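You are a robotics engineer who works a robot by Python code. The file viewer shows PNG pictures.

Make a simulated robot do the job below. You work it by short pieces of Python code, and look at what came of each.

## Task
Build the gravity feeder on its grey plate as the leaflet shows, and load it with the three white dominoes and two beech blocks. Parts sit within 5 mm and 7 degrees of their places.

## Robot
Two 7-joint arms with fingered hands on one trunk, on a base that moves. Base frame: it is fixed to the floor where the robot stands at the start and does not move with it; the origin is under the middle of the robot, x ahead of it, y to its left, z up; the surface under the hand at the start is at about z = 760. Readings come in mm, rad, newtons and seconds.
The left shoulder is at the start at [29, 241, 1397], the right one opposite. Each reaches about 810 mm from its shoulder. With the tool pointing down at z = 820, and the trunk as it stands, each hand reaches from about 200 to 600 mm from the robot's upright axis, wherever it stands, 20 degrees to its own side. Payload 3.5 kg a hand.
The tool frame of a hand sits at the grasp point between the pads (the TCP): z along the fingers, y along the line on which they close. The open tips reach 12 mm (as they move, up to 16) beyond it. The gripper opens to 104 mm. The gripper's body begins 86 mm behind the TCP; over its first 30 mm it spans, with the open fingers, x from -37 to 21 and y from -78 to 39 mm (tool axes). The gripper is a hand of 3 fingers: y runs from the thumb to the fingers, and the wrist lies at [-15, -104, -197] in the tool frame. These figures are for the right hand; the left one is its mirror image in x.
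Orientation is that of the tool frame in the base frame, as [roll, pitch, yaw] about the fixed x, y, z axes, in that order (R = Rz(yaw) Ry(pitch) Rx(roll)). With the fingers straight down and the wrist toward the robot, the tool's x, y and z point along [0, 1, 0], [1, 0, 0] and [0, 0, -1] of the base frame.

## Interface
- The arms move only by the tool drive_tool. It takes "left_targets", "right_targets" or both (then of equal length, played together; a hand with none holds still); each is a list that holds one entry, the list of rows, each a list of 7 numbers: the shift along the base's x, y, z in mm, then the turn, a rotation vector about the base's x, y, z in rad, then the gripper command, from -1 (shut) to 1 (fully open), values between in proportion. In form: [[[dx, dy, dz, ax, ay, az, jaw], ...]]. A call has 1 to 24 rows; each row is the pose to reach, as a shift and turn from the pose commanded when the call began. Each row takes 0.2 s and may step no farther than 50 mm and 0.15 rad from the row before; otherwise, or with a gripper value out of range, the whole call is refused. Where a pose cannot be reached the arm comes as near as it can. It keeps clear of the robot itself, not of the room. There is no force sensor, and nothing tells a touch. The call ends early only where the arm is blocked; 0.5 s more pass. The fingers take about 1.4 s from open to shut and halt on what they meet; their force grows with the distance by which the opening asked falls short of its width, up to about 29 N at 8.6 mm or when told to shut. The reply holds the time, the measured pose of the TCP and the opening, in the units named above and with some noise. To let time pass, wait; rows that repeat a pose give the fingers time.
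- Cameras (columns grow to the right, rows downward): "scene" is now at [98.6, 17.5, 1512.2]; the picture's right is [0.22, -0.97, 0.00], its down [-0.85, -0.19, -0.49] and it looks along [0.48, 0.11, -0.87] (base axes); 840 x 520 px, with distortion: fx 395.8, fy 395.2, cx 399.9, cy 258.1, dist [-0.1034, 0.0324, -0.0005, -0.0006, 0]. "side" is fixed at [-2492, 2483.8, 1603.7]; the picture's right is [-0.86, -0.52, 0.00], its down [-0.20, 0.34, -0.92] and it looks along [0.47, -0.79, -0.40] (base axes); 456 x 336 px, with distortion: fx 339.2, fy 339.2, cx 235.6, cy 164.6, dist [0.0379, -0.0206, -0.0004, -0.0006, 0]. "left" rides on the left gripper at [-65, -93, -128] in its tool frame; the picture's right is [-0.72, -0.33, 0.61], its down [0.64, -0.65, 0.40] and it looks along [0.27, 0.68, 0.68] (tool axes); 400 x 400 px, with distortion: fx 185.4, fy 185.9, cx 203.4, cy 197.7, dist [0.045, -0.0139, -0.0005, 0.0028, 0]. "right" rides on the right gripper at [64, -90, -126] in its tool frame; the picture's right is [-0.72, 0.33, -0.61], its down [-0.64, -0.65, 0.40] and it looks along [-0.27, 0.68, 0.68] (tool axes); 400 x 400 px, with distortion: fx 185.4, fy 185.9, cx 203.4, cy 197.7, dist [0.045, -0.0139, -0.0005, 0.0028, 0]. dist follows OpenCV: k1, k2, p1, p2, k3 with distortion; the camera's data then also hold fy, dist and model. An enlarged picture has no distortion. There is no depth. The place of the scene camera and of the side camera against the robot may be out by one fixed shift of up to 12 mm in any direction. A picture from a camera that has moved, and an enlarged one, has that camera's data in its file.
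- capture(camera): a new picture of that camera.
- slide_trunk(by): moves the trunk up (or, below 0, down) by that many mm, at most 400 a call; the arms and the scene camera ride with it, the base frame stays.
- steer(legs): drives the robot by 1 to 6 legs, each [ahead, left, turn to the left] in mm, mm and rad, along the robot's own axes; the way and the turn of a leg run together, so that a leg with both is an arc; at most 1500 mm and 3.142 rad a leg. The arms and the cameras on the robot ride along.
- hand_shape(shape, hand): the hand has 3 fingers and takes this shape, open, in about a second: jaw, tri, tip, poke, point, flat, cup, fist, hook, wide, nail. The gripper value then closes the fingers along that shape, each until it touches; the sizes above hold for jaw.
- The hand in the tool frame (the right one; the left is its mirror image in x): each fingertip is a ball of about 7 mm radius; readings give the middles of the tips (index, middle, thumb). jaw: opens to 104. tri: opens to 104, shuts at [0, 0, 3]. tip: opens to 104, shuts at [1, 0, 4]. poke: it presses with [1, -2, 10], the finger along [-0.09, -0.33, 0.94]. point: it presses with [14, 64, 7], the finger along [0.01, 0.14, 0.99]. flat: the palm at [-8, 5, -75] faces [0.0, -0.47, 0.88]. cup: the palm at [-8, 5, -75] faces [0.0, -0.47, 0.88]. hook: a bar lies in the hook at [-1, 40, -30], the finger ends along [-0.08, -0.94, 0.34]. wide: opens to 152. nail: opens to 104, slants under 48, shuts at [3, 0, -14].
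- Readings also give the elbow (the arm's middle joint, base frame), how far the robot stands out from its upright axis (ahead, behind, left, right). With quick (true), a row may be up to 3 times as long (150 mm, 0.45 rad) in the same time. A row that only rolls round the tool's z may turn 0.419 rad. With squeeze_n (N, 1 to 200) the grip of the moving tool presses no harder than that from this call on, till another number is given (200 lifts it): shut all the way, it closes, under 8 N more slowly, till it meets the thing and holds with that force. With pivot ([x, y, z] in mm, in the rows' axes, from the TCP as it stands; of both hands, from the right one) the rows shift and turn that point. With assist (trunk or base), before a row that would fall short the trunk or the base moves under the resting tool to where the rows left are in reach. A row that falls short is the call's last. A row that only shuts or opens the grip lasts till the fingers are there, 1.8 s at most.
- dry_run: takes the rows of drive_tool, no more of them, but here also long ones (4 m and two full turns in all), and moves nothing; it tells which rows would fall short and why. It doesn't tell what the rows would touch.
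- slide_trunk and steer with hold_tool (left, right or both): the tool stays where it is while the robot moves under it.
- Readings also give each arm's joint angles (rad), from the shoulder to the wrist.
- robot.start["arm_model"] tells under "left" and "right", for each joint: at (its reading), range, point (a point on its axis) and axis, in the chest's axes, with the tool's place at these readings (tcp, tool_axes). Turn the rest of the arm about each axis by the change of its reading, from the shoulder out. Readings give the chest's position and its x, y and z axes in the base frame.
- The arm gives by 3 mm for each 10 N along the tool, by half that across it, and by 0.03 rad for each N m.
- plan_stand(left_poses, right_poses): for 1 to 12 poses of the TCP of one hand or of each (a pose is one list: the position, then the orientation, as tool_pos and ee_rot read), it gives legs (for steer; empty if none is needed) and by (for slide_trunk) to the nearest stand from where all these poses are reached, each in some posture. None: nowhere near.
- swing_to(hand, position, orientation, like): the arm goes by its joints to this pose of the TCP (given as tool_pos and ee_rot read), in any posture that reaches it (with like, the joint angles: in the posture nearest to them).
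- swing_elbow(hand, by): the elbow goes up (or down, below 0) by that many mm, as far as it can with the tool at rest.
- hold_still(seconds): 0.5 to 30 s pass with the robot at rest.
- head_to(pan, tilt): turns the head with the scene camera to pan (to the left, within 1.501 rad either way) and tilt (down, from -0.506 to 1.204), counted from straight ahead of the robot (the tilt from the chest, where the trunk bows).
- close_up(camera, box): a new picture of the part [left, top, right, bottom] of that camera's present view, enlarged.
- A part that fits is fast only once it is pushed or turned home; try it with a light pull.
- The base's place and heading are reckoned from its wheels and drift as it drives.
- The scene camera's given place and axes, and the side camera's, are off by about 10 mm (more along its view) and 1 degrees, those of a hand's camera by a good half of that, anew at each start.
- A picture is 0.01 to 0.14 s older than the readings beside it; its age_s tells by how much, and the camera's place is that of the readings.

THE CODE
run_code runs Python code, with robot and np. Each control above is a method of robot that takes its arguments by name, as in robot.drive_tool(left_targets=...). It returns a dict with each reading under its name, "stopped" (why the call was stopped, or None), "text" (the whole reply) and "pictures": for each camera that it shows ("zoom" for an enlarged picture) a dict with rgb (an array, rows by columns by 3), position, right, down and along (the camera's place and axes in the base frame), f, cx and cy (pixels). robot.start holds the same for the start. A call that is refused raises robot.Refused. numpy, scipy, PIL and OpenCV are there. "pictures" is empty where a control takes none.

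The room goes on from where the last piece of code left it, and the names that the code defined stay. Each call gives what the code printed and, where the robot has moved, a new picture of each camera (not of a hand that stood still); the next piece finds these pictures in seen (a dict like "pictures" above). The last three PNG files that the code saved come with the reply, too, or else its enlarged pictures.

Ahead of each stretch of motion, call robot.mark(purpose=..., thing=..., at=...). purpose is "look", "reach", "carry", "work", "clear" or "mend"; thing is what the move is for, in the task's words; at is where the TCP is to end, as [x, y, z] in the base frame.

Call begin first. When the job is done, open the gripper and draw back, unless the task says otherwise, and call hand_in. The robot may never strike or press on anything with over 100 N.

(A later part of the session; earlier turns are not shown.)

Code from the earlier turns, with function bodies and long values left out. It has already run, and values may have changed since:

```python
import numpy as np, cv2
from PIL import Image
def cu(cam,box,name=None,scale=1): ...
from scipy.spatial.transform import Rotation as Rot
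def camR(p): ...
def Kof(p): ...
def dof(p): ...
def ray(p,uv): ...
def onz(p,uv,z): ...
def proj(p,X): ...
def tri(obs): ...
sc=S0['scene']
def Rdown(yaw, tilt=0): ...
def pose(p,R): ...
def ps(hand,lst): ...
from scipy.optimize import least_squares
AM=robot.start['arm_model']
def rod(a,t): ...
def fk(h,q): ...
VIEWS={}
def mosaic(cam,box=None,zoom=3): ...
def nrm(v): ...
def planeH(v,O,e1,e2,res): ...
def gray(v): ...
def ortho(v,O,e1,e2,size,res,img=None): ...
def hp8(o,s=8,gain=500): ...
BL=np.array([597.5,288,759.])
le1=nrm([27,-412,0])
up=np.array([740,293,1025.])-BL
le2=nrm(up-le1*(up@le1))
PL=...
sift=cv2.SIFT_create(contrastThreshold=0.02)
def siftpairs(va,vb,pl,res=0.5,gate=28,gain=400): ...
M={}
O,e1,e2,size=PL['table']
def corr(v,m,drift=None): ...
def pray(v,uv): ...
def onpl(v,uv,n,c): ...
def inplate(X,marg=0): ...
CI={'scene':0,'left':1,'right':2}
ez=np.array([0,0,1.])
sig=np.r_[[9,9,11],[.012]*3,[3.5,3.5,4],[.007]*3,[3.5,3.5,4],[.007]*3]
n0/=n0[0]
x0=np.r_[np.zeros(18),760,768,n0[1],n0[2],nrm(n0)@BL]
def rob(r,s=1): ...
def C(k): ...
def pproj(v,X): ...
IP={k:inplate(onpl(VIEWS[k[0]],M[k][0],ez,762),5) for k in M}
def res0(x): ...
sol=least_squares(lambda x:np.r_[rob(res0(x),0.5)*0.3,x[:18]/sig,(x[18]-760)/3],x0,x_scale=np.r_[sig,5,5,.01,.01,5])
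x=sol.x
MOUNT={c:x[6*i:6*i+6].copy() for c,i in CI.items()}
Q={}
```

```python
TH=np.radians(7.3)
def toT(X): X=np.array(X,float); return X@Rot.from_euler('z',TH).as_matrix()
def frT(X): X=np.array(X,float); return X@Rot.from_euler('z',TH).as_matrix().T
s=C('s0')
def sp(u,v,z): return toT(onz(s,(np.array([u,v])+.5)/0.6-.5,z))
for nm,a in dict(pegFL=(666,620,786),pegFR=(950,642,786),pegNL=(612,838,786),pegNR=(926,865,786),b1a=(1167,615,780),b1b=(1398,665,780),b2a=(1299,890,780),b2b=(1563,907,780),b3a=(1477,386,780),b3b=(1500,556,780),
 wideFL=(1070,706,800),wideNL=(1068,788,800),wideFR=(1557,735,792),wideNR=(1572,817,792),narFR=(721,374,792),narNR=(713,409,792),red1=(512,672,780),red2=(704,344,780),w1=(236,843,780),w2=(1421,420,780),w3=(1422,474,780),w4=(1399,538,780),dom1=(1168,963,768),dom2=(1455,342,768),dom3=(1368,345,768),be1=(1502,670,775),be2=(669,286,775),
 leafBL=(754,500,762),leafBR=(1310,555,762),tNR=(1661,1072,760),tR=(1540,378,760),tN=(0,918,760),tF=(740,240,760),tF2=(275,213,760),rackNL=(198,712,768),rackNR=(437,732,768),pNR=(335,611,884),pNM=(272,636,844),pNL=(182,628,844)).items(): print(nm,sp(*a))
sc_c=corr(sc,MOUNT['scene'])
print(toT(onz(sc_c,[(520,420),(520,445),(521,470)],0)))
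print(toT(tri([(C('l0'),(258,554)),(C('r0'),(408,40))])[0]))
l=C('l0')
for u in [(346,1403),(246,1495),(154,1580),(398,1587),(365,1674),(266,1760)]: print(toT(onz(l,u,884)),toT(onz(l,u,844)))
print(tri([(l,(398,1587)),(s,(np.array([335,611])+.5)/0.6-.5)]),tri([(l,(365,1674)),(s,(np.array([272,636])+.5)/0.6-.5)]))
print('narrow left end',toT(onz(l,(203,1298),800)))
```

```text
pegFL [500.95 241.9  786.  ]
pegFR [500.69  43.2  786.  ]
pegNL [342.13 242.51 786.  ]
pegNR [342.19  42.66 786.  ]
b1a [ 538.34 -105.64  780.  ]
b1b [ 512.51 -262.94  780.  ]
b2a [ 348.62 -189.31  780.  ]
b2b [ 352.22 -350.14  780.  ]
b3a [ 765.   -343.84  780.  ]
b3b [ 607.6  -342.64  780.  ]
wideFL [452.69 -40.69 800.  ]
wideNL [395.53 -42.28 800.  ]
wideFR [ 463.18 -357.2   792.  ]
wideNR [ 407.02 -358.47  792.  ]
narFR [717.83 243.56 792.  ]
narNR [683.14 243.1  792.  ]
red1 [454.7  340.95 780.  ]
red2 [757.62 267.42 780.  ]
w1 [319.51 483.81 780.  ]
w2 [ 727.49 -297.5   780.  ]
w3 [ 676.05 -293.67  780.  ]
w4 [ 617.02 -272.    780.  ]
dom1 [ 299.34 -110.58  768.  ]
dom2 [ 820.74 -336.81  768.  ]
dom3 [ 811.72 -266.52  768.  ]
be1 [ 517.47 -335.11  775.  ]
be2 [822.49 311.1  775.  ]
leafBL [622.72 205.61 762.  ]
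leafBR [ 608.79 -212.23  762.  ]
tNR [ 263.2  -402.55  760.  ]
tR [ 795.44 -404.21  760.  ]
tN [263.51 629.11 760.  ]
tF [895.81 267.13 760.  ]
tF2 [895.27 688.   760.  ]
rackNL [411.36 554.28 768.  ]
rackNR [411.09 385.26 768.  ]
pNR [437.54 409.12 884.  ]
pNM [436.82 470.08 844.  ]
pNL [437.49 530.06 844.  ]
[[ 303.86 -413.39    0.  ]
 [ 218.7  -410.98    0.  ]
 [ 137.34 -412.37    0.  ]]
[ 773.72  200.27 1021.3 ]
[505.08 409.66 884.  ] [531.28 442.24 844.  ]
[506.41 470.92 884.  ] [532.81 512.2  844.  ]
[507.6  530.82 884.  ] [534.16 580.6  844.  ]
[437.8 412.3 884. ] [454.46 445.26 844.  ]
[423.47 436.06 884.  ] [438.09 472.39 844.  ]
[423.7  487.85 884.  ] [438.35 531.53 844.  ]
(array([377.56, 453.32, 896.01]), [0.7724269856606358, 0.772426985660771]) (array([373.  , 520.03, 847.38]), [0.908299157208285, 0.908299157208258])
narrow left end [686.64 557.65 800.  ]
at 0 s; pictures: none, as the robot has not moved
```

```python
from scipy.optimize import brentq
def Rz(a): return Rot.from_euler('z',a,degrees=True).as_matrix()
def Ry(a): return Rot.from_euler('y',a,degrees=True).as_matrix()
def Rx(a): return Rot.from_euler('x',a,degrees=True).as_matrix()
RT0=np.array([[0,.8,-.6],[1,0,0],[0,-.6,-.8]])
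E0=np.array([28.7,0,-301.6]); W0=np.array([0,0,-580.])
def wr(q4): return E0+Ry(-np.degrees(q4))@(W0-E0)
Q4=np.linspace(0.2,2.513,300); D4=np.array([np.linalg.norm(wr(q)) for q in Q4])
SG={'left':1,'right':-1}
def WOFF(h): return np.array([15.1*SG[h],-104.5,-197.2])
def ik_all(h,p,R,phis=np.radians(np.arange(-30,150,5))):
    """p,R in chest axes; phi=0 elbow down, + outward"""
    s=SG[h]; S=np.array([20,240.5*s,0]); W=p+R@WOFF(h); d=np.linalg.norm(W-S)
    if d>D4[0] or d<D4[-1]: return []
    q4=np.interp(-d,-D4,Q4); w=wr(q4); a=w/np.linalg.norm(w); b=nrm(E0-a*(E0@a)); F0=np.c_[a,b,np.cross(a,b)]
    u=(W-S)/d; dn=nrm(-ez+u*u[2]); out=[]
    for ph in phis:
        e=rod(u,ph*s)@dn; Ru=np.c_[u,e,np.cross(u,e)]@F0.T
        a1,a2,a3=Rot.from_matrix(Ru).as_euler('YXZ'); 
        Rw=(Ru@Ry(-np.degrees(q4))).T@R@RT0.T
        b1,b2,b3=Rot.from_matrix(Rw).as_euler('ZYZ')
        wrap=lambda t:(t+np.pi)%(2*np.pi)-np.pi
        for (c1,c2,c3) in [(a1,a2,a3),(wrap(a1+np.pi),wrap(np.pi-a2),wrap(a3+np.pi))]:
          for (d1,d2,d3) in [(b1,b2,b3),(wrap(b1+np.pi),-b2,wrap(b3+np.pi))]:
            q=np.array([-c1,c2*s,c3*s,q4,d1*s,-d2,d3*s]); rg=AM[h]['rng']
            mg=np.minimum(q-rg[:,0],rg[:,1]-q)
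            if mg.min()>0: out.append(dict(q=q,phi=np.degrees(ph),E=S+Ru@E0,W=W,S=S,mg=mg.min(),d=d))
    return out
for h in AM:
    p,R,_,_=fk(h,AM[h]['q0']); sols=ik_all(h,p,R)
    b=min(sols,key=lambda s:np.linalg.norm(s['q']-AM[h]['q0'])); print(h,b['q'],AM[h]['q0'],b['phi'],fk(h,b['q'])[0]-p)
# obstacles in table frame
LBL=np.array([623,206,762.]);LBR=np.array([609,-213,762.]);LTL=np.array([774,201,1022.])
def d_leaf(X):
    e1=nrm(LBR-LBL); e2=nrm(LTL-LBL); n=np.cross(e1,e2); d=X-LBL
    a=np.clip(d@e1,0,420); b=np.clip(d@e2,0,301); return np.linalg.norm(d-np.outer(a,e1)-np.outer(b,e2),axis=1)
def handspheres(h,op=40):
    s=-SG[h]  # right = +1
    L=[((64,-90,-126),24),((70,-104,-140),24),((30,-100,-160),20),((-15,-104,-197),58),((-15,-71,-153),45),((-10,-45,-120),38),((-8,-15,-100),32),((-8,10,-85),28),((-5,-45,-70),22),
       ((-3,25+op*0.25,-55),22),((-3,15+op*0.45,-25),19),((-3,7+op/2,0),15),((0,-30-op*0.25,-40),14),((0,-8-op/2,0),9)]
    return np.array([(a[0]*s,a[1],a[2]) for a,r in L],float),np.array([r for a,r in L],float)
def chestT(st):
    X0,Y0,hd,dz=st; R=Rz(hd); return np.array([X0,Y0,1397+dz])+R@[9,0,0],R@Ry(1.43)
def clear(h,p,R,E,W,S,op=40):
    c,r=handspheres(h,op); X=[p+c@R.T]; rr=[r]
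    t=np.linspace(0,1,7)[:,None]; X+= [S+(E-S)*t,E+(W-E)*t]; rr+=[np.array([65,55,55,55,55,55,62.]),np.array([62,50,48,48,48,48,58.])]
    X=np.vstack(X); rr=np.concatenate(rr)
    return dict(wall=(X[:,1]+412-rr).min(),leaf=(d_leaf(X)-rr).min(),back=(903-X[:,0]-rr).min())
def options(h,st,p,R,op=40):
    c,Rc=chestT(st); out=[]
    for s_ in ik_all(h,(np.array(p)-c)@Rc,Rc.T@R):
        cl=clear(h,np.array(p,float),R,c+Rc@s_['E'],c+Rc@s_['W'],c+Rc@s_['S'],op); s_.update(cl); out.append(s_)
    return out
def RG(yaw,tilt=0,side=0):
    """tool down, thumb->fingers heading yaw; tilt: tips lean toward the fingers' side; side: turn about closing axis"""
    return Rz(yaw)@Rx(side)@Ry(-tilt)@np.array([[0,1,0],[1,0,0],[0,0,-1.]]).T
def summ(nm,h,st,p,R,op=40):
    o=options(h,st,p,R,op); c,Rc=chestT(st); d=np.linalg.norm((np.array(p)+R@WOFF(h)-c)@Rc-[20,240.5*SG[h],0])
    s=f'{nm:8s} d={d:.0f} '
    for fl in (-1,1):
        oo=[a for a in o if np.sign(a['q'][5])==fl and a['mg']>0.05]
        if oo:
            ok=[a for a in oo if min(a['wall'],a['leaf'],a['back'])>5] or oo
            b=max(ok,key=lambda a:min(a['mg']*100,a['wall'],a['leaf'],60)-0.02*abs(a['phi']-40))
            s+=f"| fl{fl} phi {min(a['phi'] for a in ok):.0f}..{max(a['phi'] for a in ok):.0f} q={np.round(b['q'],1)} wall {b['wall']:.0f} leaf {b['leaf']:.0f} back {b['back']:.0f} "
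    print(s)
for st in [(80,60,0,-270),(80,0,0,-270)]:
    print(st)
    summ('dom2','right',st,(821,-337,770),RG(0,30))
    summ('dom3','right',st,(812,-267,770),RG(0,30))
    summ('dom3s','right',st,(812,-267,770),RG(0,30,15))
    summ('w2','right',st,(727,-297,772),RG(0,0))
    summ('w2','right',st,(727,-297,772),RG(0,15))
    summ('w3','right',st,(676,-294,772),RG(0,0))
    summ('b3','right',st,(686,-343,772),RG(-90,0,0))
    summ('b3','right',st,(686,-343,772),RG(-90,0,30))
    summ('b3','right',st,(686,-343,772),RG(-90,0,-30))
    summ('be2','left',st,(822,311,770),RG(0,30))
    summ('red2','left',st,(757,267,772),RG(0,15))
```

```text
left [-0.06  0.6  -0.12  2.27  0.35 -1.42  0.46] [-0.05  0.6  -0.12  2.27  0.35 -1.42  0.47] 40.0 [-0.45  0.05 -0.29]
right [ 1.14  0.3  -1.37  1.71 -2.62  1.52 -1.82] [ 1.14  0.3  -1.37  1.71 -2.62  1.52 -1.82] 70.0 [-0.44 -0.06 -0.27]
(80, 60, 0, -270)
dom2     d=600 
dom3     d=575 | fl-1 phi -30..130 q=[ 0.9  0.3 -0.6  0.5  0.7 -0.2 -0.1] wall 72 leaf -22 back 53 | fl1 phi -30..145 q=[ 0.9  0.3 -0.4  0.5 -2.4  0.2  2.9] wall 72 leaf -22 back 53 
dom3s    d=585 
w2       d=553 | fl-1 phi -30..140 q=[ 0.9  0.5 -0.5  0.8  0.7 -1.   0. ] wall 42 leaf 23 back 119 | fl1 phi 65..140 q=[ 1.5  0.6 -2.1  0.8 -1.4  0.5 -2.8] wall 21 leaf 23 back 119 
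w2       d=521 | fl-1 phi -30..50 q=[ 0.7  0.5 -0.3  1.1  0.5 -0.8  0.1] wall 38 leaf 34 back 132 | fl1 phi 10..50 q=[ 0.7  0.6 -0.6  1.1 -2.5  0.7 -2.9] wall 12 leaf 34 back 132 
w3       d=505 | fl-1 phi -30..45 q=[ 0.7  0.4 -0.2  1.2  0.4 -1.2  0. ] wall 45 leaf 55 back 170 | fl1 phi 45..45 q=[ 0.7  0.6 -0.5  1.2 -2.5  1.1 -2.9] wall 11 leaf 55 back 170 
b3       d=586 
b3       d=506 | fl-1 phi -30..135 q=[ 0.7  0.4 -0.5  1.2 -0.1 -1.4  2. ] wall 12 leaf 9 back 201 | fl1 phi -30..135 q=[ 0.6  0.2 -0.1  1.2  2.7  1.4 -1.4] wall 12 leaf 9 back 201 
b3       d=688 
be2      d=576 | fl-1 phi -30..140 q=[ 1.   0.2 -0.7  0.5  0.1 -0.2  0.6] wall 629 leaf 13 back 43 
red2     d=532 | fl-1 phi -30..140 q=[ 0.8  0.3 -0.7  1.   0.2 -0.8  0.5] wall 585 leaf 18 back 102 | fl1 phi 60..140 q=[ 1.1  0.5 -1.4  1.  -2.7  0.7 -2.1] wall 585 leaf 18 back 102 
(80, 0, 0, -270)
dom2     d=585 
dom3     d=568 | fl-1 phi -30..140 q=[ 0.9  0.3 -0.6  0.7  0.1 -0.3  0.5] wall 47 leaf -22 back 53 
dom3s    d=574 | fl-1 phi -30..140 q=[ 0.9  0.3 -0.6  0.5  1.  -0.2 -0.1] wall 42 leaf -14 back 53 | fl1 phi -30..140 q=[ 0.9  0.2 -0.4  0.5 -2.2  0.2  2.9] wall 42 leaf -14 back 53 
w2       d=542 | fl-1 phi -30..40 q=[ 0.9  0.3 -0.3  1.   0.4 -1.1  0.1] wall 31 leaf 23 back 119 | fl1 phi 40..40 q=[ 0.9  0.4 -0.6  1.  -2.6  1.  -2.9] wall 7 leaf 23 back 119 
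w2       d=509 | fl-1 phi -30..30 q=[ 0.6  0.2 -0.1  1.2  0.2 -0.9  0. ] wall 42 leaf 34 back 132 | fl1 phi 30..30 q=[ 0.7  0.4 -0.3  1.2 -2.8  0.9 -2.9] wall 8 leaf 34 back 132 
w3       d=493 | fl-1 phi -30..25 q=[ 0.6  0.2 -0.   1.3  0.2 -1.3 -0. ] wall 45 leaf 55 back 170 | fl1 phi 30..135 q=[ 0.7  0.4 -0.3  1.3 -2.7  1.2 -2.9] wall 2 leaf 55 back 170 
b3       d=584 
b3       d=503 | fl-1 phi -30..45 q=[ 0.7  0.4 -0.6  1.3 -0.1 -1.5  2.1] wall 12 leaf 9 back 201 | fl1 phi -30..135 q=[ 0.6  0.2 -0.3  1.3  2.7  1.5 -1.2] wall 12 leaf 9 back 201 
b3       d=686 
be2      d=582 | fl-1 phi -30..145 q=[ 1.   0.2 -0.6  0.3  1.1 -0.1 -0.4] wall 588 leaf 13 back 43 | fl1 phi -30..145 q=[ 1.   0.2 -0.6  0.3 -2.1  0.1  2.7] wall 588 leaf 13 back 43 
red2     d=533 | fl-1 phi -30..140 q=[ 0.8  0.4 -0.6  1.   0.4 -0.8  0.4] wall 585 leaf 18 back 102 | fl1 phi 40..140 q=[ 0.9  0.5 -0.9  1.  -2.7  0.7 -2.5] wall 585 leaf 18 back 102
at 0 s; pictures: none, as the robot has not moved
```

```python
def d_chest(X,st):
    c,Rc=chestT(st); Y=(X-c)@Rc
    q=np.abs(Y-[-5,0,-130])-np.array([135,175,210])+50
    d=np.linalg.norm(np.maximum(q,0),axis=1)+np.minimum(q.max(1),0)-50
    return d
def options(h,st,p,R,op=40):
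    c,Rc=chestT(st); out=[]; p=np.array(p,float)
    for s_ in ik_all(h,(p-c)@Rc,Rc.T@R):
        E,W,S=c+Rc@s_['E'],c+Rc@s_['W'],c+Rc@s_['S']
        s_.update(clear(h,p,R,E,W,S,op)); cs,r=handspheres(h,op); t=np.linspace(0,1,6)[:,None]
        X=np.vstack([p+cs@R.T,E+(W-E)*t,S+(E-S)*t[3:]]); rr=np.r_[r,[55,50,48,48,48,58],[50,50,55]]
        s_['chest']=(d_chest(X,st)-rr).min(); s_['Ew']=E; out.append(s_)
    return out
def summ(nm,h,st,p,R,op=40,fls=(-1,1)):
    o=options(h,st,p,R,op); c,Rc=chestT(st); d=np.linalg.norm((np.array(p)+R@WOFF(h)-c)@Rc-[20,240.5*SG[h],0])
    s=f'{nm:8s} d={d:.0f} '
    for fl in fls:
        oo=[a for a in o if np.sign(a['q'][5])==fl and a['mg']>0.05 and a['chest']>0 and a['phi']<=100]
        if oo:
            ok=[a for a in oo if min(a['wall'],a['leaf'],a['back'])>5] or oo
            b=max(ok,key=lambda a:min(a['mg']*100,a['wall'],a['leaf'],a['chest']*2,60)-0.02*abs(a['phi']-40))
            s+=f"| fl{fl} phi {min(a['phi'] for a in ok):.0f}..{max(a['phi'] for a in ok):.0f} q={np.round(b['q'],1)} wall {b['wall']:.0f} leaf {b['leaf']:.0f} ch {b['chest']:.0f} "
    print(s)
for st in [(10,170,0,-130),(10,170,0,-220)]:
    print(st)
    for nm,p in [('rack1',(507,530,832)),('rack2',(437,470,792)),('FL',(501,242,832)),('NL',(342,242,832)),('FR',(501,43,792)),('NR',(342,43,792)),('FLtop',(501,242,960)),('NLtop',(342,242,960))]:
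        for yaw in (0,-90): summ(nm+str(yaw),'left',st,p,RG(yaw),fls=(-1,))
    summ('b1','right',st,(525,-184,775),RG(-9)); summ('b2','right',st,(350,-270,775),RG(1))
    summ('hi','right',st,(421,242,910),RG(90)); summ('lo','right',st,(421,43,825),RG(90))
```

```text
(10, 170, 0, -130)
rack10   d=454 | fl-1 phi -25..100 q=[ 0.2  0.6 -0.2  1.6  0.5 -1.   0.2] wall 758 leaf 330 ch 110 
rack1-90 d=583 
rack20   d=411 | fl-1 phi -5..100 q=[ 0.   0.5 -0.2  1.8  0.3 -1.   0.4] wall 758 leaf 294 ch 102 
rack2-90 d=524 | fl-1 phi -30..100 q=[ 0.5  0.6 -0.5  1.1  1.4 -1.4 -1.6] wall 758 leaf 281 ch 119 
FL0      d=456 | fl-1 phi 10..100 q=[ 0.6  0.3 -0.9  1.5  0.1 -1.3  0.9] wall 560 leaf 109 ch 54 
FL-90    d=537 | fl-1 phi -15..100 q=[ 0.8  0.2 -0.7  1.   1.2 -1.3 -1.2] wall 597 leaf 123 ch 61 
NL0      d=345 | fl-1 phi 25..100 q=[ 0.3  0.5 -1.2  2.1 -0.1 -1.5  1.2] wall 560 leaf 249 ch 27 
NL-90    d=402 | fl-1 phi 5..100 q=[ 0.3  0.5 -0.7  1.8  1.  -1.3 -0.8] wall 597 leaf 272 ch 85 
FR0      d=573 
FR-90    d=611 
NR0      d=490 | fl-1 phi 85..95 q=[ 1.1 -0.3 -2.1  1.3  0.5 -1.4  2. ] wall 361 leaf 230 ch 1 
NR-90    d=497 | fl-1 phi 30..100 q=[ 0.9  0.1 -1.6  1.3  1.1 -0.8 -0.4] wall 398 leaf 258 ch 35 
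FLtop0   d=404 | fl-1 phi 10..100 q=[ 1.3  0.5 -1.6  1.8  0.7 -1.4  1.4] wall 560 leaf 171 ch 109 
FLtop-90 d=494 | fl-1 phi -15..100 q=[ 1.   0.4 -0.9  1.3  1.4 -1.4 -0.9] wall 597 leaf 188 ch 90 
NLtop0   d=274 | fl-1 phi 20..100 q=[ 1.   0.5 -1.5  2.4  0.4 -1.9  1.6] wall 560 leaf 307 ch 33 
NLtop-90 d=342 | fl-1 phi 15..100 q=[ 0.5  0.5 -0.6  2.1  1.1 -1.6 -0.6] wall 597 leaf 325 ch 92 
b1       d=494 | fl-1 phi -25..100 q=[ 0.3  0.5 -0.3  1.3  0.3 -0.9  0.4] wall 144 leaf 45 ch 97 | fl1 phi 45..100 q=[ 0.9  0.9 -1.5  1.3 -2.7  0.6 -2. ] wall 70 leaf 45 ch 145 
b2       d=420 | fl-1 phi -10..100 q=[-0.3  0.4  0.4  1.7  0.7 -0.9 -0.3] wall 67 leaf 217 ch 95 | fl1 phi -10..100 q=[-0.2  0.2  0.5  1.7 -2.5  1.1  2.6] wall 67 leaf 217 ch 68 
hi       d=476 | fl-1 phi 15..100 q=[ 1.   0.2 -1.3  1.4  1.3 -1.  -0.5] wall 244 leaf 239 ch 68 | fl1 phi 15..100 q=[ 0.8  0.1 -0.9  1.4 -2.1  1.3  2.5] wall 275 leaf 239 ch 40 
lo       d=466 | fl-1 phi -5..100 q=[ 0.5  0.4 -0.6  1.5  1.2 -1.4 -1.1] wall 171 leaf 189 ch 83 | fl1 phi -5..100 q=[ 0.5  0.4 -0.6  1.5 -2.   1.4  2. ] wall 171 leaf 189 ch 83 
(10, 170, 0, -220)
rack10   d=415 | fl-1 phi -30..100 q=[ 0.3  0.6 -0.1  1.8  0.6 -1.3  0.2] wall 758 leaf 330 ch 122 
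rack1-90 d=553 | fl-1 phi 5..100 q=[ 1.2  0.8 -1.3  0.8  2.  -1.4 -1.7] wall 758 leaf 307 ch 145 
rack20   d=356 | fl-1 phi -5..100 q=[ 0.1  0.6 -0.2  2.   0.4 -1.3  0.4] wall 758 leaf 294 ch 113 
rack2-90 d=482 | fl-1 phi 15..100 q=[ 0.6  0.9 -0.7  1.4  1.6 -1.4 -1.4] wall 758 leaf 281 ch 146 
FL0      d=416 | fl-1 phi 10..100 q=[ 1.1  0.4 -1.4  1.8  0.5 -1.4  1.3] wall 560 leaf 109 ch 102 
FL-90    d=503 | fl-1 phi -15..100 q=[ 0.9  0.3 -0.8  1.3  1.3 -1.4 -1. ] wall 597 leaf 123 ch 80 
NL0      d=291 | fl-1 phi 20..100 q=[ 0.9  0.5 -1.5  2.3  0.3 -1.8  1.6] wall 560 leaf 249 ch 34 
NL-90    d=356 | fl-1 phi 5..100 q=[ 0.4  0.5 -0.7  2.   1.1 -1.5 -0.6] wall 597 leaf 272 ch 91 
FR0      d=536 | fl-1 phi 60..100 q=[ 1.1 -0.2 -1.5  1.   0.4 -1.3  1.4] wall 361 leaf 79 ch 9 
FR-90    d=576 | fl-1 phi 25..100 q=[ 1.2 -0.2 -1.6  0.5  1.9 -0.9 -1.1] wall 398 leaf 102 ch 17 
NR0      d=446 | fl-1 phi 55..100 q=[ 1.  -0.2 -1.7  1.6  0.4 -1.7  1.8] wall 361 leaf 230 ch 12 
NR-90    d=453 | fl-1 phi 25..100 q=[ 1.   0.1 -1.5  1.6  1.1 -0.9 -0.2] wall 398 leaf 258 ch 55 
FLtop0   d=390 | fl-1 phi 10..100 q=[ 1.6  0.5 -1.7  1.9  0.9 -1.4  1.5] wall 560 leaf 171 ch 114 
FLtop-90 d=482 | fl-1 phi 10..100 q=[ 1.3  0.5 -1.1  1.4  1.6 -1.4 -0.8] wall 597 leaf 188 ch 110 
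NLtop0   d=252 | fl-1 phi 80..100 q=[ 1.4  0.5 -1.5  2.4  0.8 -1.9  1.8] wall 560 leaf 307 ch 31 
NLtop-90 d=325 | fl-1 phi 25..100 q=[ 0.8  0.5 -0.7  2.2  1.4 -1.6 -0.3] wall 597 leaf 325 ch 105 
b1       d=446 | fl-1 phi -20..100 q=[ 0.3  0.6 -0.2  1.6  0.4 -1.2  0.4] wall 122 leaf 45 ch 110 | fl1 phi 35..100 q=[ 1.2  1.  -1.7  1.6 -2.5  0.8 -1.9] wall 39 leaf 45 ch 163 
b2       d=362 | fl-1 phi -15..85 q=[-0.3  0.5  0.5  2.   0.7 -1.2 -0.2] wall 67 leaf 217 ch 107 | fl1 phi -15..85 q=[-0.2  0.2  0.6  2.  -2.5  1.4  2.7] wall 67 leaf 217 ch 69 
hi       d=454 | fl-1 phi 15..100 q=[ 1.1  0.2 -1.2  1.6  1.3 -1.2 -0.4] wall 244 leaf 239 ch 72 | fl1 phi 15..100 q=[ 0.8 -0.  -0.7  1.6 -2.2  1.6  2.6] wall 276 leaf 239 ch 32 
lo       d=426 | fl-1 phi 5..100 q=[ 0.6  0.6 -0.7  1.7  1.3 -1.4 -0.9] wall 131 leaf 189 ch 109 | fl1 phi 5..100 q=[ 0.6  0.6 -0.7  1.7 -1.8  1.4  2.3] wall 131 leaf 189 ch 109
at 0 s; pictures: none, as the robot has not moved
```

```python
for st in [(20,110,0,-220),(70,100,0,-250)]:
    print(st)
    for nm,p in [('rack1',(507,530,832)),('rack2',(437,470,792)),('FL',(501,242,832)),('NL',(342,242,832)),('FR',(501,43,792)),('NR',(342,43,792)),('FLtop',(501,242,960)),('NLtop',(342,242,960))]:
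        for yaw in (0,-90): summ(nm+str(yaw),'left',st,p,RG(yaw),fls=(-1,))
    summ('b1','right',st,(525,-184,775),RG(-9),fls=(-1,)); summ('b2','right',st,(350,-270,775),RG(1),fls=(-1,))
    summ('hi','right',st,(421,242,910),RG(90),fls=(-1,)); summ('lo','right',st,(421,43,825),RG(90),fls=(-1,))
    summ('b3','right',st,(686,-343,772),RG(-90,0,30),fls=(-1,));summ('b3top','right',st,(421,242,1000),RG(-90,0,30))
    summ('b3top','right',st,(421,242,1000),RG(90,0,30))
    summ('w2','right',st,(727,-297,772),RG(0,15),fls=(-1,))
```

```text
(20, 110, 0, -220)
rack10   d=430 | fl-1 phi -30..100 q=[ 0.3  0.7  0.   1.7  0.7 -1.3  0.1] wall 698 leaf 330 ch 131 
rack1-90 d=571 | fl-1 phi -10..100 q=[ 1.3  0.8 -1.6  0.6  2.3 -1.5 -1.9] wall 698 leaf 307 ch 145 
rack20   d=365 | fl-1 phi -10..100 q=[-0.   0.6  0.1  2.   0.5 -1.2  0.2] wall 698 leaf 294 ch 117 
rack2-90 d=498 | fl-1 phi 20..100 q=[ 0.7  1.  -0.8  1.3  1.8 -1.4 -1.5] wall 698 leaf 281 ch 160 
FL0      d=389 | fl-1 phi 5..100 q=[ 1.   0.6 -1.3  1.9  0.5 -1.4  1.2] wall 560 leaf 109 ch 119 
FL-90    d=490 | fl-1 phi -10..100 q=[ 0.8  0.5 -0.8  1.3  1.4 -1.4 -1. ] wall 597 leaf 123 ch 101 
NL0      d=257 | fl-1 phi 15..100 q=[ 0.3  0.6 -0.9  2.4  0.  -1.8  1. ] wall 560 leaf 249 ch 26 
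NL-90    d=342 | fl-1 phi 15..100 q=[ 0.3  0.6 -0.4  2.1  1.2 -1.6 -0.8] wall 597 leaf 272 ch 106 
FR0      d=491 | fl-1 phi 35..100 q=[ 1.1 -0.  -1.5  1.3  0.4 -1.4  1.4] wall 361 leaf 79 ch 39 
FR-90    d=543 | fl-1 phi 10..100 q=[ 1.2  0.1 -1.5  0.9  1.7 -0.9 -0.9] wall 398 leaf 102 ch 56 
NR0      d=395 | fl-1 phi 30..100 q=[ 1.3 -0.  -2.   1.9  0.6 -1.6  2.1] wall 361 leaf 230 ch 25 
NR-90    d=414 | fl-1 phi 15..100 q=[ 0.6  0.2 -1.   1.8  0.9 -1.3 -0.4] wall 398 leaf 258 ch 47 
FLtop0   d=360 | fl-1 phi 5..100 q=[ 1.5  0.7 -1.5  2.   0.9 -1.5  1.3] wall 560 leaf 171 ch 135 
FLtop-90 d=468 | fl-1 phi 20..100 q=[ 1.2  0.6 -1.   1.5  1.7 -1.4 -0.8] wall 597 leaf 188 ch 127 
NLtop0   d=211 
NLtop-90 d=309 | fl-1 phi 30..100 q=[ 0.7  0.7 -0.5  2.2  1.5 -1.7 -0.4] wall 597 leaf 325 ch 123 
b1       d=426 | fl-1 phi -10..70 q=[ 0.3  0.5 -0.4  1.7  0.3 -1.2  0.6] wall 75 leaf 45 ch 103 
b2       d=324 | fl-1 phi 0..60 q=[-0.4  0.5  0.3  2.2  0.6 -1.2 -0. ] wall 67 leaf 217 ch 100 
hi       d=476 | fl-1 phi 25..100 q=[ 1.4  0.1 -1.6  1.4  1.6 -0.9 -0.3] wall 216 leaf 239 ch 65 
lo       d=422 | fl-1 phi 0..100 q=[ 0.7  0.4 -0.8  1.7  1.2 -1.4 -0.8] wall 109 leaf 189 ch 89 
b3       d=588 
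b3top    d=544 
b3top    d=553 | fl-1 phi 20..100 q=[ 1.6 -0.1 -1.6  0.8  2.3 -1.3 -0.6] wall 216 leaf 220 ch 43 | fl1 phi 20..100 q=[ 1.6 -0.1 -1.6  0.8 -0.8  1.3  2.6] wall 216 leaf 220 ch 43 
w2       d=606 
(70, 100, 0, -250)
rack10   d=384 | fl-1 phi -30..100 q=[ 0.1  0.7  0.2  1.9  0.7 -1.4  0.1] wall 688 leaf 330 ch 137 
rack1-90 d=528 | fl-1 phi 35..100 q=[ 1.3  1.1 -1.5  1.1  2.2 -1.4 -1.7] wall 688 leaf 307 ch 171 
rack20   d=317 | fl-1 phi -5..100 q=[-0.2  0.6  0.3  2.2  0.6 -1.4  0.2] wall 688 leaf 294 ch 117 
rack2-90 d=452 | fl-1 phi 35..100 q=[ 0.4  1.1 -0.5  1.6  1.8 -1.4 -1.4] wall 688 leaf 281 ch 174 
FL0      d=330 | fl-1 phi 5..100 q=[ 0.7  0.6 -0.9  2.1  0.4 -1.6  1.1] wall 560 leaf 109 ch 113 
FL-90    d=433 | fl-1 phi 10..100 q=[ 0.8  0.6 -0.8  1.7  1.4 -1.4 -0.9] wall 597 leaf 123 ch 120 
NL0      d=200 
NL-90    d=284 | fl-1 phi 20..100 q=[ 0.2  0.6 -0.3  2.3  1.2 -1.6 -0.7] wall 597 leaf 272 ch 90 
FR0      d=439 | fl-1 phi 30..100 q=[ 1.2  0.1 -1.7  1.6  0.5 -1.5  1.7] wall 361 leaf 79 ch 56 
FR-90    d=486 | fl-1 phi 15..100 q=[ 1.   0.2 -1.2  1.4  1.3 -1.1 -0.6] wall 398 leaf 102 ch 66 
NR0      d=352 
NR-90    d=359 | fl-1 phi 15..100 q=[ 0.6  0.3 -1.1  2.   0.8 -1.4 -0.3] wall 398 leaf 258 ch 44 
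FLtop0   d=309 | fl-1 phi 55..100 q=[ 1.3  0.7 -1.2  2.2  0.9 -1.7  1.3] wall 560 leaf 171 ch 131 
FLtop-90 d=417 | fl-1 phi 30..100 q=[ 1.3  0.8 -1.1  1.7  1.8 -1.4 -0.7] wall 597 leaf 188 ch 144 
NLtop0   d=162 
NLtop-90 d=258 | fl-1 phi 35..100 q=[ 0.6  0.6 -0.3  2.4  1.6 -1.8 -0.3] wall 597 leaf 325 ch 87 
b1       d=367 | fl-1 phi -5..55 q=[ 0.2  0.6 -0.3  2.   0.3 -1.4  0.6] wall 52 leaf 45 ch 110 
b2       d=271 | fl-1 phi 5..60 q=[-0.5  0.4  0.5  2.4  0.6 -1.3 -0.1] wall 67 leaf 217 ch 87 
hi       d=439 | fl-1 phi 25..100 q=[ 1.5  0.1 -1.5  1.6  1.5 -0.9 -0. ] wall 206 leaf 239 ch 67 
lo       d=368 | fl-1 phi 5..100 q=[ 0.6  0.5 -0.8  2.   1.2 -1.4 -0.6] wall 86 leaf 189 ch 95 
b3       d=529 | fl-1 phi -30..100 q=[ 0.7  0.5 -0.5  1.1 -0.1 -1.3  2. ] wall 12 leaf 9 ch 98 
b3top    d=531 
b3top    d=515 | fl-1 phi 20..100 q=[ 1.6 -0.  -1.5  1.2  2.3 -1.2 -0.3] wall 206 leaf 220 ch 54 | fl1 phi 20..100 q=[ 1.7 -0.  -1.7  1.2 -0.7  1.1  2.7] wall 206 leaf 220 ch 53 
w2       d=548 | fl-1 phi -30..100 q=[ 0.8  0.5 -0.4  0.9  0.7 -0.6 -0.1] wall 42 leaf 34 ch 109
at 0 s; pictures: none, as the robot has not moved
```

```python
LOG=[]
ST={}
def upd(r,show=True):
    ST.update({k:v for k,v in r.items() if k not in('pictures','text')}); LOG.append({k:v for k,v in r.items() if k!='pictures'})
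    if show: print(r['text'])
    return r
upd(robot.start,False)
robot.mark(purpose='reach',thing='long post in the rack',at=[435,590,835])
r=upd(robot.steer(legs=[[0,128,0.125]]))
```

```text
time_s: 1.6
left_tool_pos: [335.5, 455.6, 1042.4]
left_ee_rot: [3.141, -0.001, 1.693]
left_gripper_width: 103.8
left_shape: jaw
left_fingertips: [[-5.4, 57.9, 3.3], [10.5, 59.3, 4.1], [-0.5, -58.2, 3.0]]
left_joint angles: [-0.054, 0.604, -0.126, 2.267, 0.349, -1.421, 0.464]
left_elbow: [-20.8, 542.2, 1145.3]
right_tool_pos: [483.1, 168.1, 1095.1]
right_ee_rot: [3.141, 0.001, 1.694]
right_gripper_width: 103.7
right_shape: jaw
right_fingertips: [[6.4, 58.0, 2.8], [-11.6, 58.8, 3.9], [0.4, -58.9, 2.2]]
right_joint angles: [1.143, 0.297, -1.367, 1.705, -2.62, 1.524, -1.822]
right_elbow: [323.7, -134.0, 1271.3]
trunk travel left (down, up): [-492.0, 262.0]
robot x, y, heading: [-6.2, 129.7, 0.12]
stands out: [568.0, 240.0, 483.0, 361.0]
chest position: [0.2, 132.1, 1397.5]
chest axes: [[0.9922, 0.1221, -0.0249], [-0.1222, 0.9925, -0.0011], [0.0245, 0.0041, 0.9997]]
head pan, tilt: [0.223, 1.061]
at 2 s; pictures: scene, right, left, side
```

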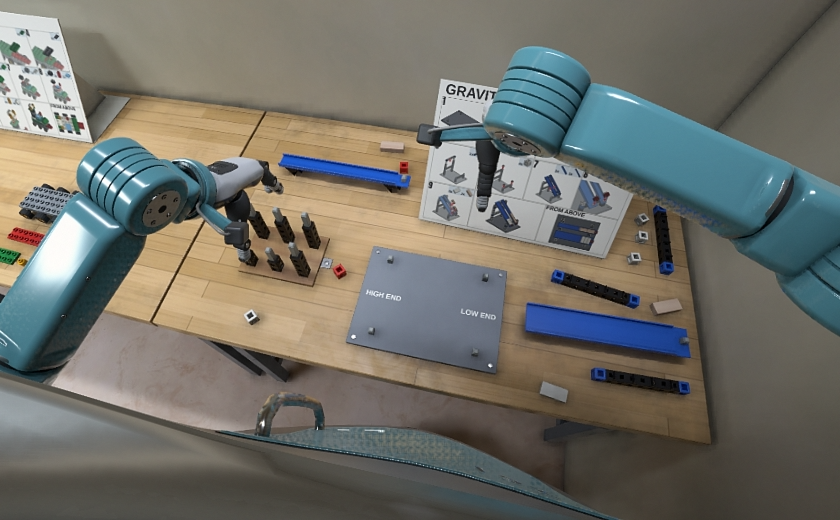

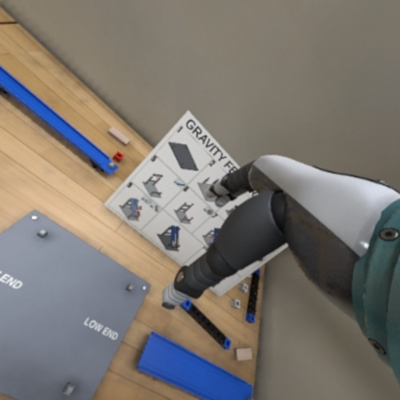

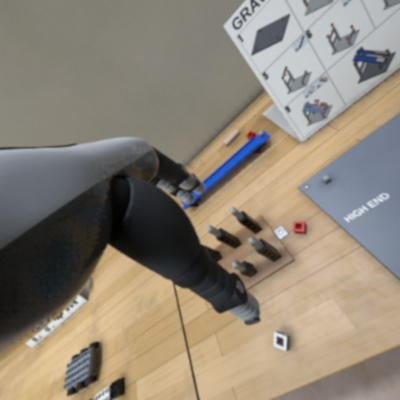

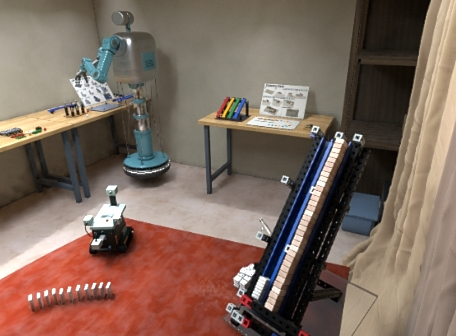

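```python
STAND=1
for v in VIEWS.values(): v['stand']=0; v['st']=dict(LOG[0])
def view(name,cam,box=None,zoom=4):
    v=mosaic(cam,box,zoom); v['stand']=STAND; v['st']=dict(ST); VIEWS[name]=v; return v
def save(img,name,maxw=1700):
    if img.shape[1]>maxw: s=maxw/img.shape[1]; img=cv2.resize(img,None,fx=s,fy=s,interpolation=cv2.INTER_AREA)
    Image.fromarray(img).save(name)
view('s1','scene',[200,70,720,420],5); view('l1','left',[150,0,400,400],4); view('r1','right',[0,40,280,400],4)
save(VIEWS['s1']['rgb'],'s.png');save(VIEWS['l1']['rgb'],'l.png');save(VIEWS['r1']['rgb'],'r.png')
def relcam(v):
    h=v['cam']; R=Rot.from_euler('xyz',v['st'][h+'_ee_rot']).as_matrix(); return (v['position']-np.array(v['st'][h+'_tool_pos']))@R, np.degrees(Rot.from_matrix(R.T@camR(v)).as_rotvec())
for k in ('l0','l1','r0','r1'): print(k,relcam(VIEWS[k]))
```

```text
l0 (array([ -65.45,  -90.29, -129.61]), array([ -38.84,  -47.97, -134.43]))
l1 (array([ -64.82,  -92.13, -127.42]), array([ -38.8 ,  -47.94, -134.49]))
r0 (array([  63.8 ,  -92.11, -127.66]), array([-38.93,  47.88, 134.48]))
r1 (array([  64.99,  -89.6 , -127.12]), array([-38.93,  47.75, 134.45]))
at 2 s; pictures: s.png, l.png, r.png
```

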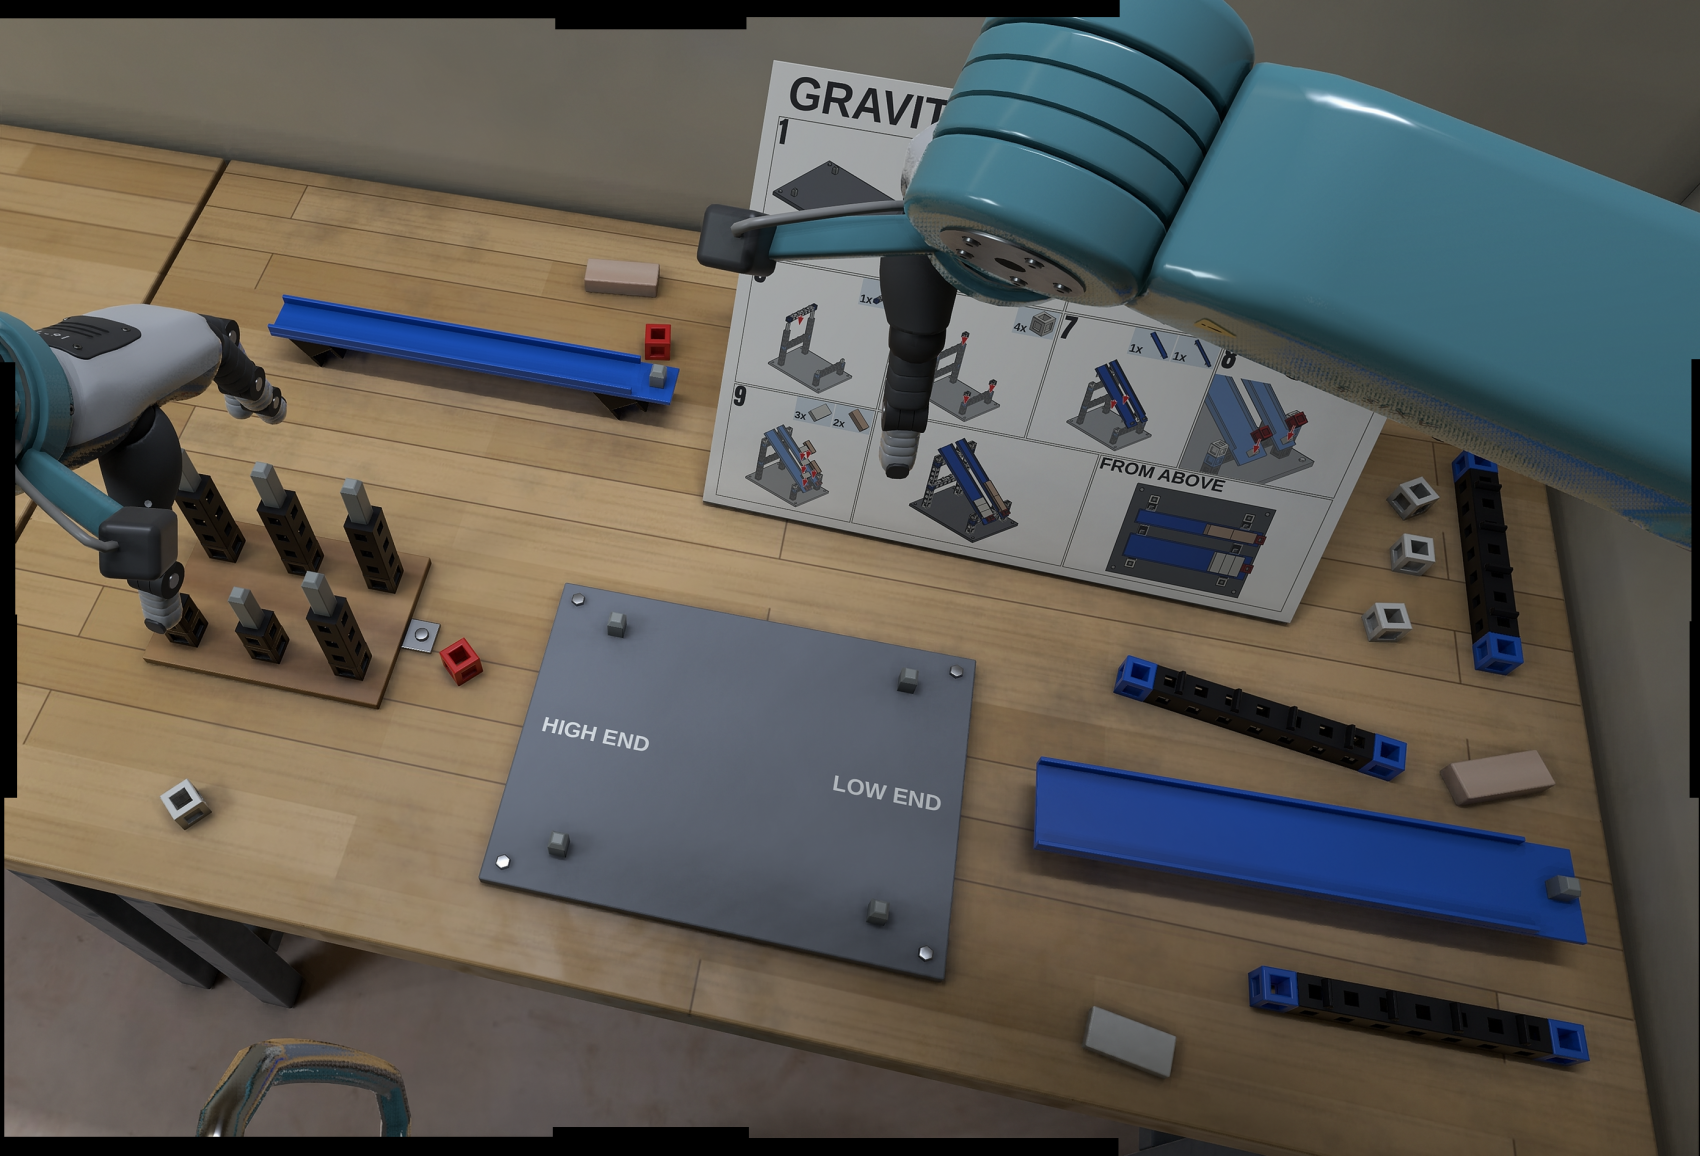

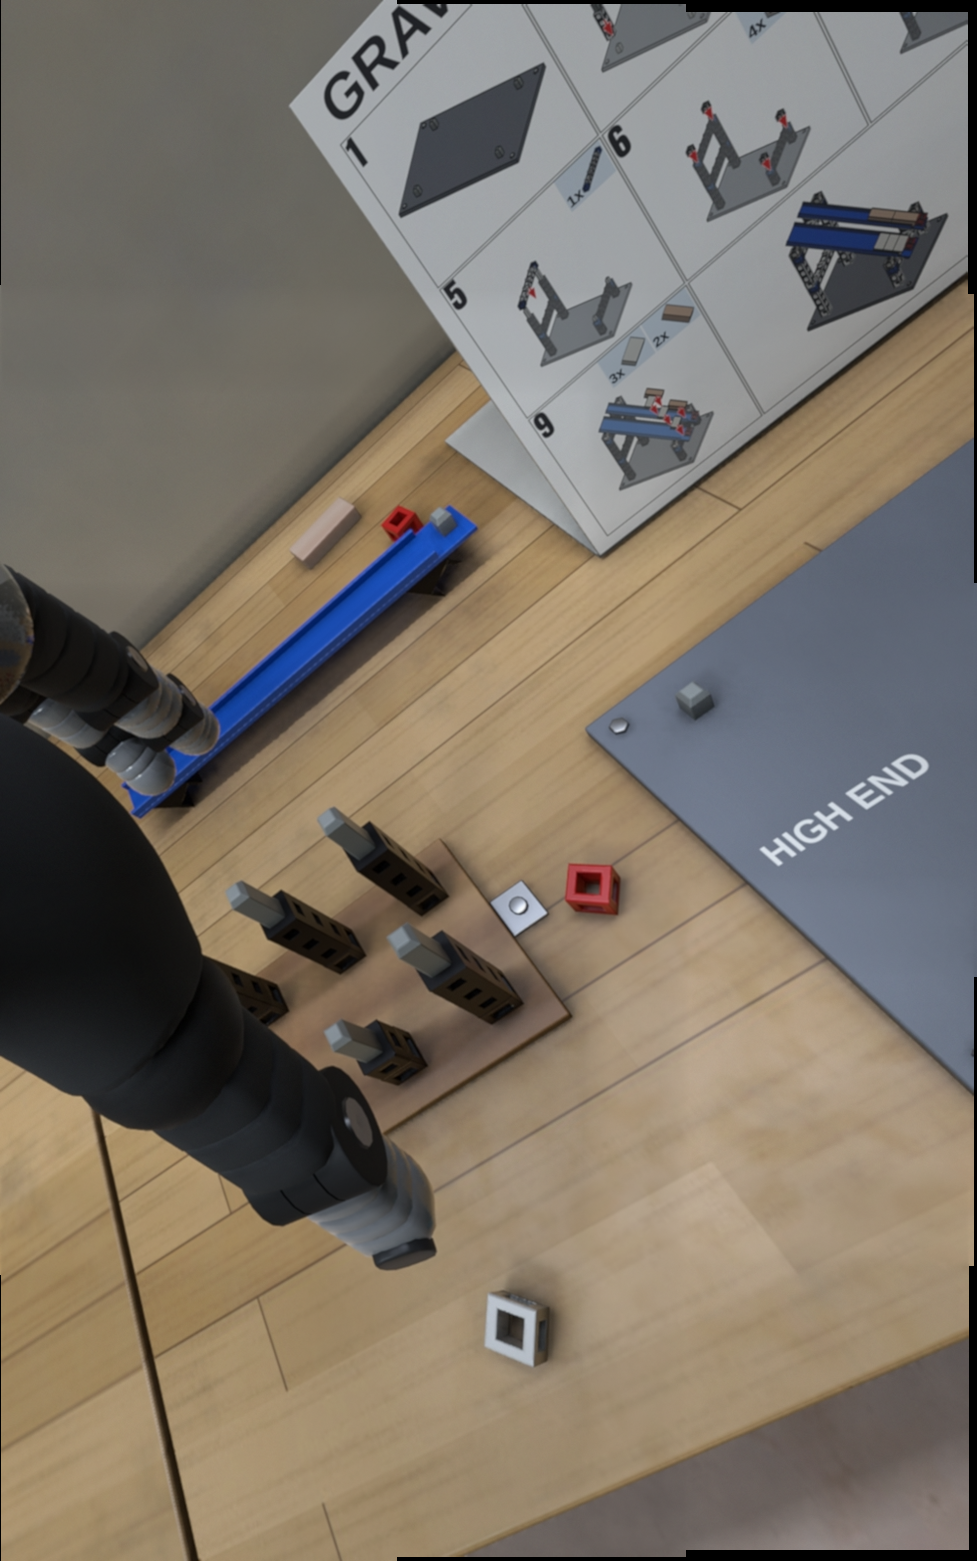

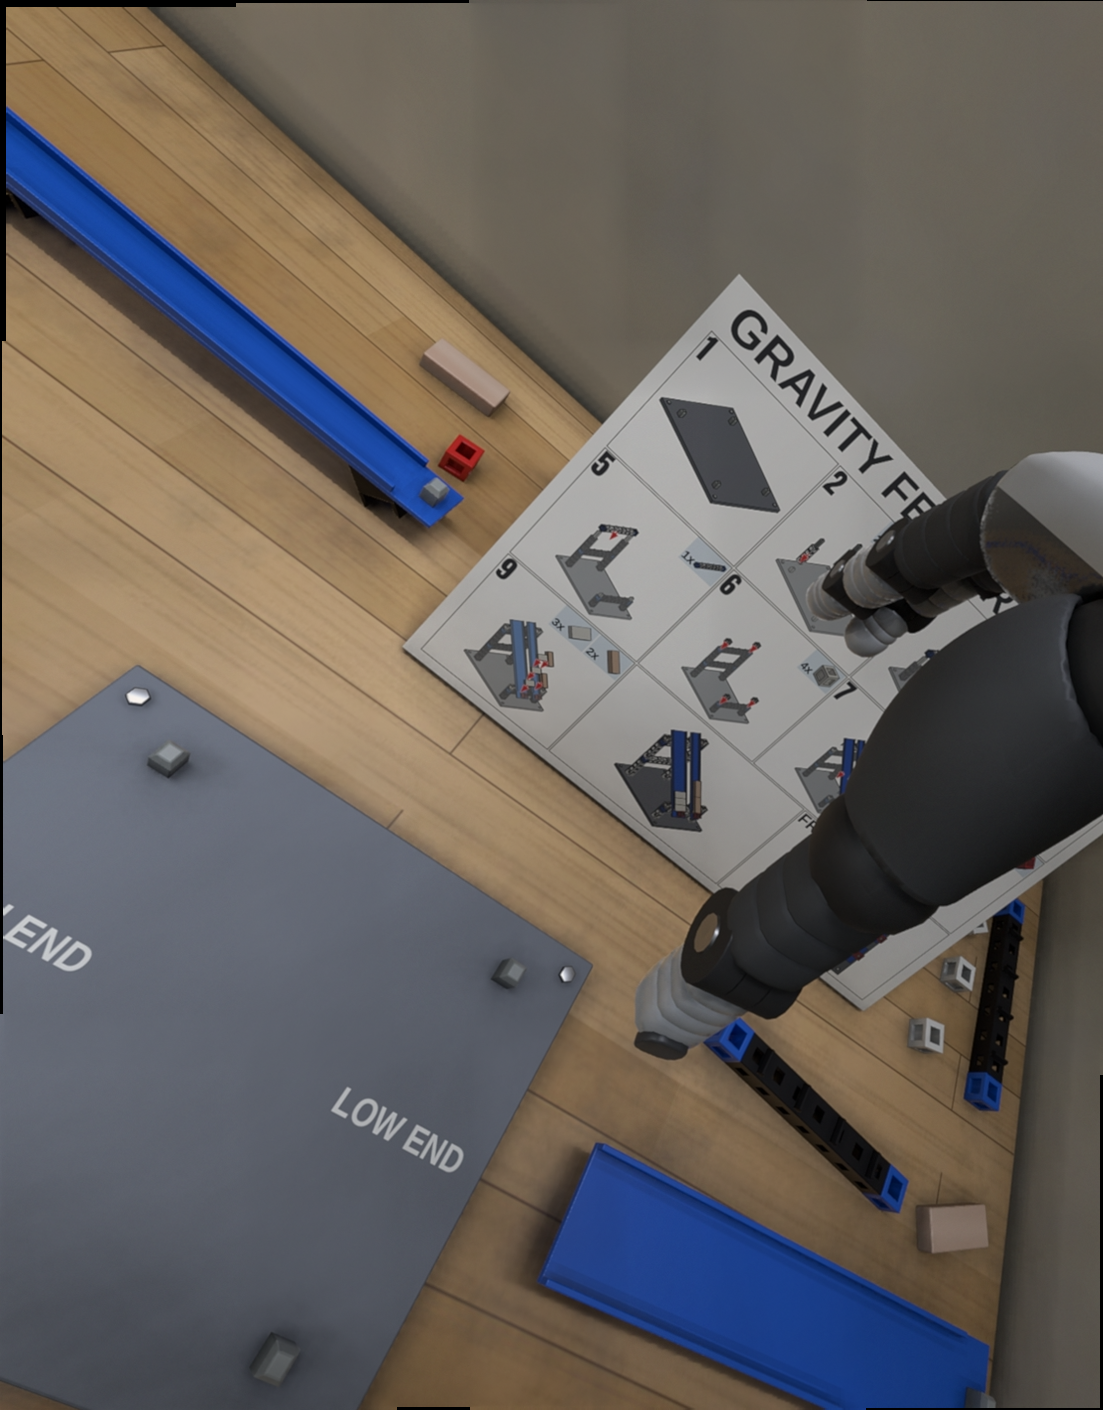

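```python
def stand_now():
    c=toT(ST['chest position']); ax=np.array(ST['chest axes']); hd=np.degrees(np.arctan2(ax[0][1],ax[0][0])-TH)
    return (c[0]-9*np.cos(np.radians(hd)),c[1]-9*np.sin(np.radians(hd)),hd,c[2]-1397)
st=stand_now(); print(st)
tp=np.array([450,-130,1110.]); tR=RG(65)
o=[a for a in options('right',st,tp,tR,104) if a['q'][5]<0]
for a in o[::2]: print(a['phi'],a['q'],round(a['wall']),round(a['chest']),a['Ew'])
def simjoint(h,st,qa,qb,n=11):
    c,Rc=chestT(st)
    for t in np.linspace(0,1,n):
        p,R,P,A=fk(h,qa+(qb-qa)*t); P=c+P@Rc.T; p=c+Rc@p; cl=clear(h,p,Rc@R,P[3],P[5],P[1],104)
        print(round(t,2),p,P[3],{k:round(v) for k,v in cl.items()})
qb=[a for a in o if abs(a['phi']-35)<1][0]['q']
simjoint('right',st,np.array(ST['right_joint angles']),qb)
print(toT(ST['left_tool_pos']))
```

```text
(np.float64(7.983724605193515), np.float64(131.04852577742005), np.float64(-0.28446091832873444), np.float64(0.5))
5.0 [ 0.5   0.21  0.2   1.77  0.82 -2.   -0.95] 123 62 [ 194.47 -180.25 1148.78]
14.999999999999998 [ 0.48  0.34  0.09  1.77  0.96 -1.89 -0.86] 123 81 [ 185.18 -214.28 1155.12]
25.0 [ 0.47  0.47 -0.02  1.77  1.08 -1.77 -0.78] 103 100 [ 177.64 -247.12 1167.33]
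35.0 [ 0.49  0.6  -0.14  1.77  1.19 -1.64 -0.72] 72 117 [ 172.08 -277.77 1185.05]
45.0 [ 0.52  0.73 -0.28  1.77  1.3  -1.51 -0.68] 45 134 [ 168.67 -305.31 1207.73]
55.0 [ 0.59  0.85 -0.45  1.77  1.4  -1.37 -0.65] 21 148 [ 167.51 -328.89 1234.7 ]
65.0 [ 0.7   0.96 -0.65  1.77  1.5  -1.24 -0.63] 2 159 [ 168.65 -347.8  1265.12]
75.0 [ 0.87  1.05 -0.91  1.77  1.6  -1.1  -0.63] -11 167 [ 172.03 -361.46 1298.08]
85.0 [ 1.11  1.12 -1.24  1.77  1.72 -0.96 -0.64] -19 172 [ 177.57 -369.46 1332.57]
95.0 [ 1.41  1.13 -1.63  1.77  1.85 -0.82 -0.68] -22 174 [ 185.09 -371.56 1367.55]
105.00000000000001 [ 1.7   1.1  -2.01  1.77  2.   -0.69 -0.75] -18 172 [ 194.37 -367.69 1401.95]
115.0 [ 1.93  1.03 -2.32  1.77  2.2  -0.57 -0.87] -8 167 [ 205.12 -357.97 1434.73]
119.99999999999999 [-1.13  2.16  0.69  1.77  2.33 -0.52 -0.96] -1 164 [ 210.94 -351.   1450.19]
125.00000000000001 [-1.07  2.21  0.58  1.77  2.48 -0.47 -1.07] 7 160 [ 217.01 -342.69 1464.89]
135.0 [-0.97  2.33  0.39  1.77  2.85 -0.4  -1.36] 28 151 [ 229.69 -322.32 1491.51]
0.0 [ 500.02  106.09 1094.81] [ 304.73 -172.37 1272.51] {'wall': 178, 'leaf': 205, 'back': 322}
0.1 [ 448.92  189.7  1114.58] [ 295.6  -182.23 1259.19] {'wall': 168, 'leaf': 251, 'back': 367}
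0.2 [ 424.15  244.53 1200.15] [ 285.41 -192.37 1246.66] {'wall': 158, 'leaf': 309, 'back': 392}
0.3 [ 447.6   242.21 1313.99] [ 274.2  -202.77 1234.99] {'wall': 147, 'leaf': 347, 'back': 384}
0.4 [ 513.62  176.67 1403.46] [ 261.99 -213.36 1224.28] {'wall': 137, 'leaf': 368, 'back': 340}
0.5 [ 593.6    69.17 1428.51] [ 248.85 -224.09 1214.63] {'wall': 126, 'leaf': 361, 'back': 270}
0.6 [ 652.33  -41.95 1381.02] [ 234.84 -234.92 1206.11] {'wall': 115, 'leaf': 322, 'back': 211}
0.7 [ 665.24 -120.97 1286.28] [ 220.05 -245.76 1198.82] {'wall': 104, 'leaf': 253, 'back': 195}
0.8 [ 626.93 -152.26 1187.45] [ 204.56 -256.57 1192.84] {'wall': 93, 'leaf': 181, 'back': 230}
0.9 [ 548.72 -146.08 1123.03] [ 188.51 -267.28 1188.24] {'wall': 83, 'leaf': 194, 'back': 307}
1.0 [ 449.72 -130.44 1109.64] [ 172.01 -277.81 1185.07] {'wall': 72, 'leaf': 277, 'back': 405}
[ 390.67  409.28 1042.4 ]
at 2 s; pictures: none, as the robot has not moved
```

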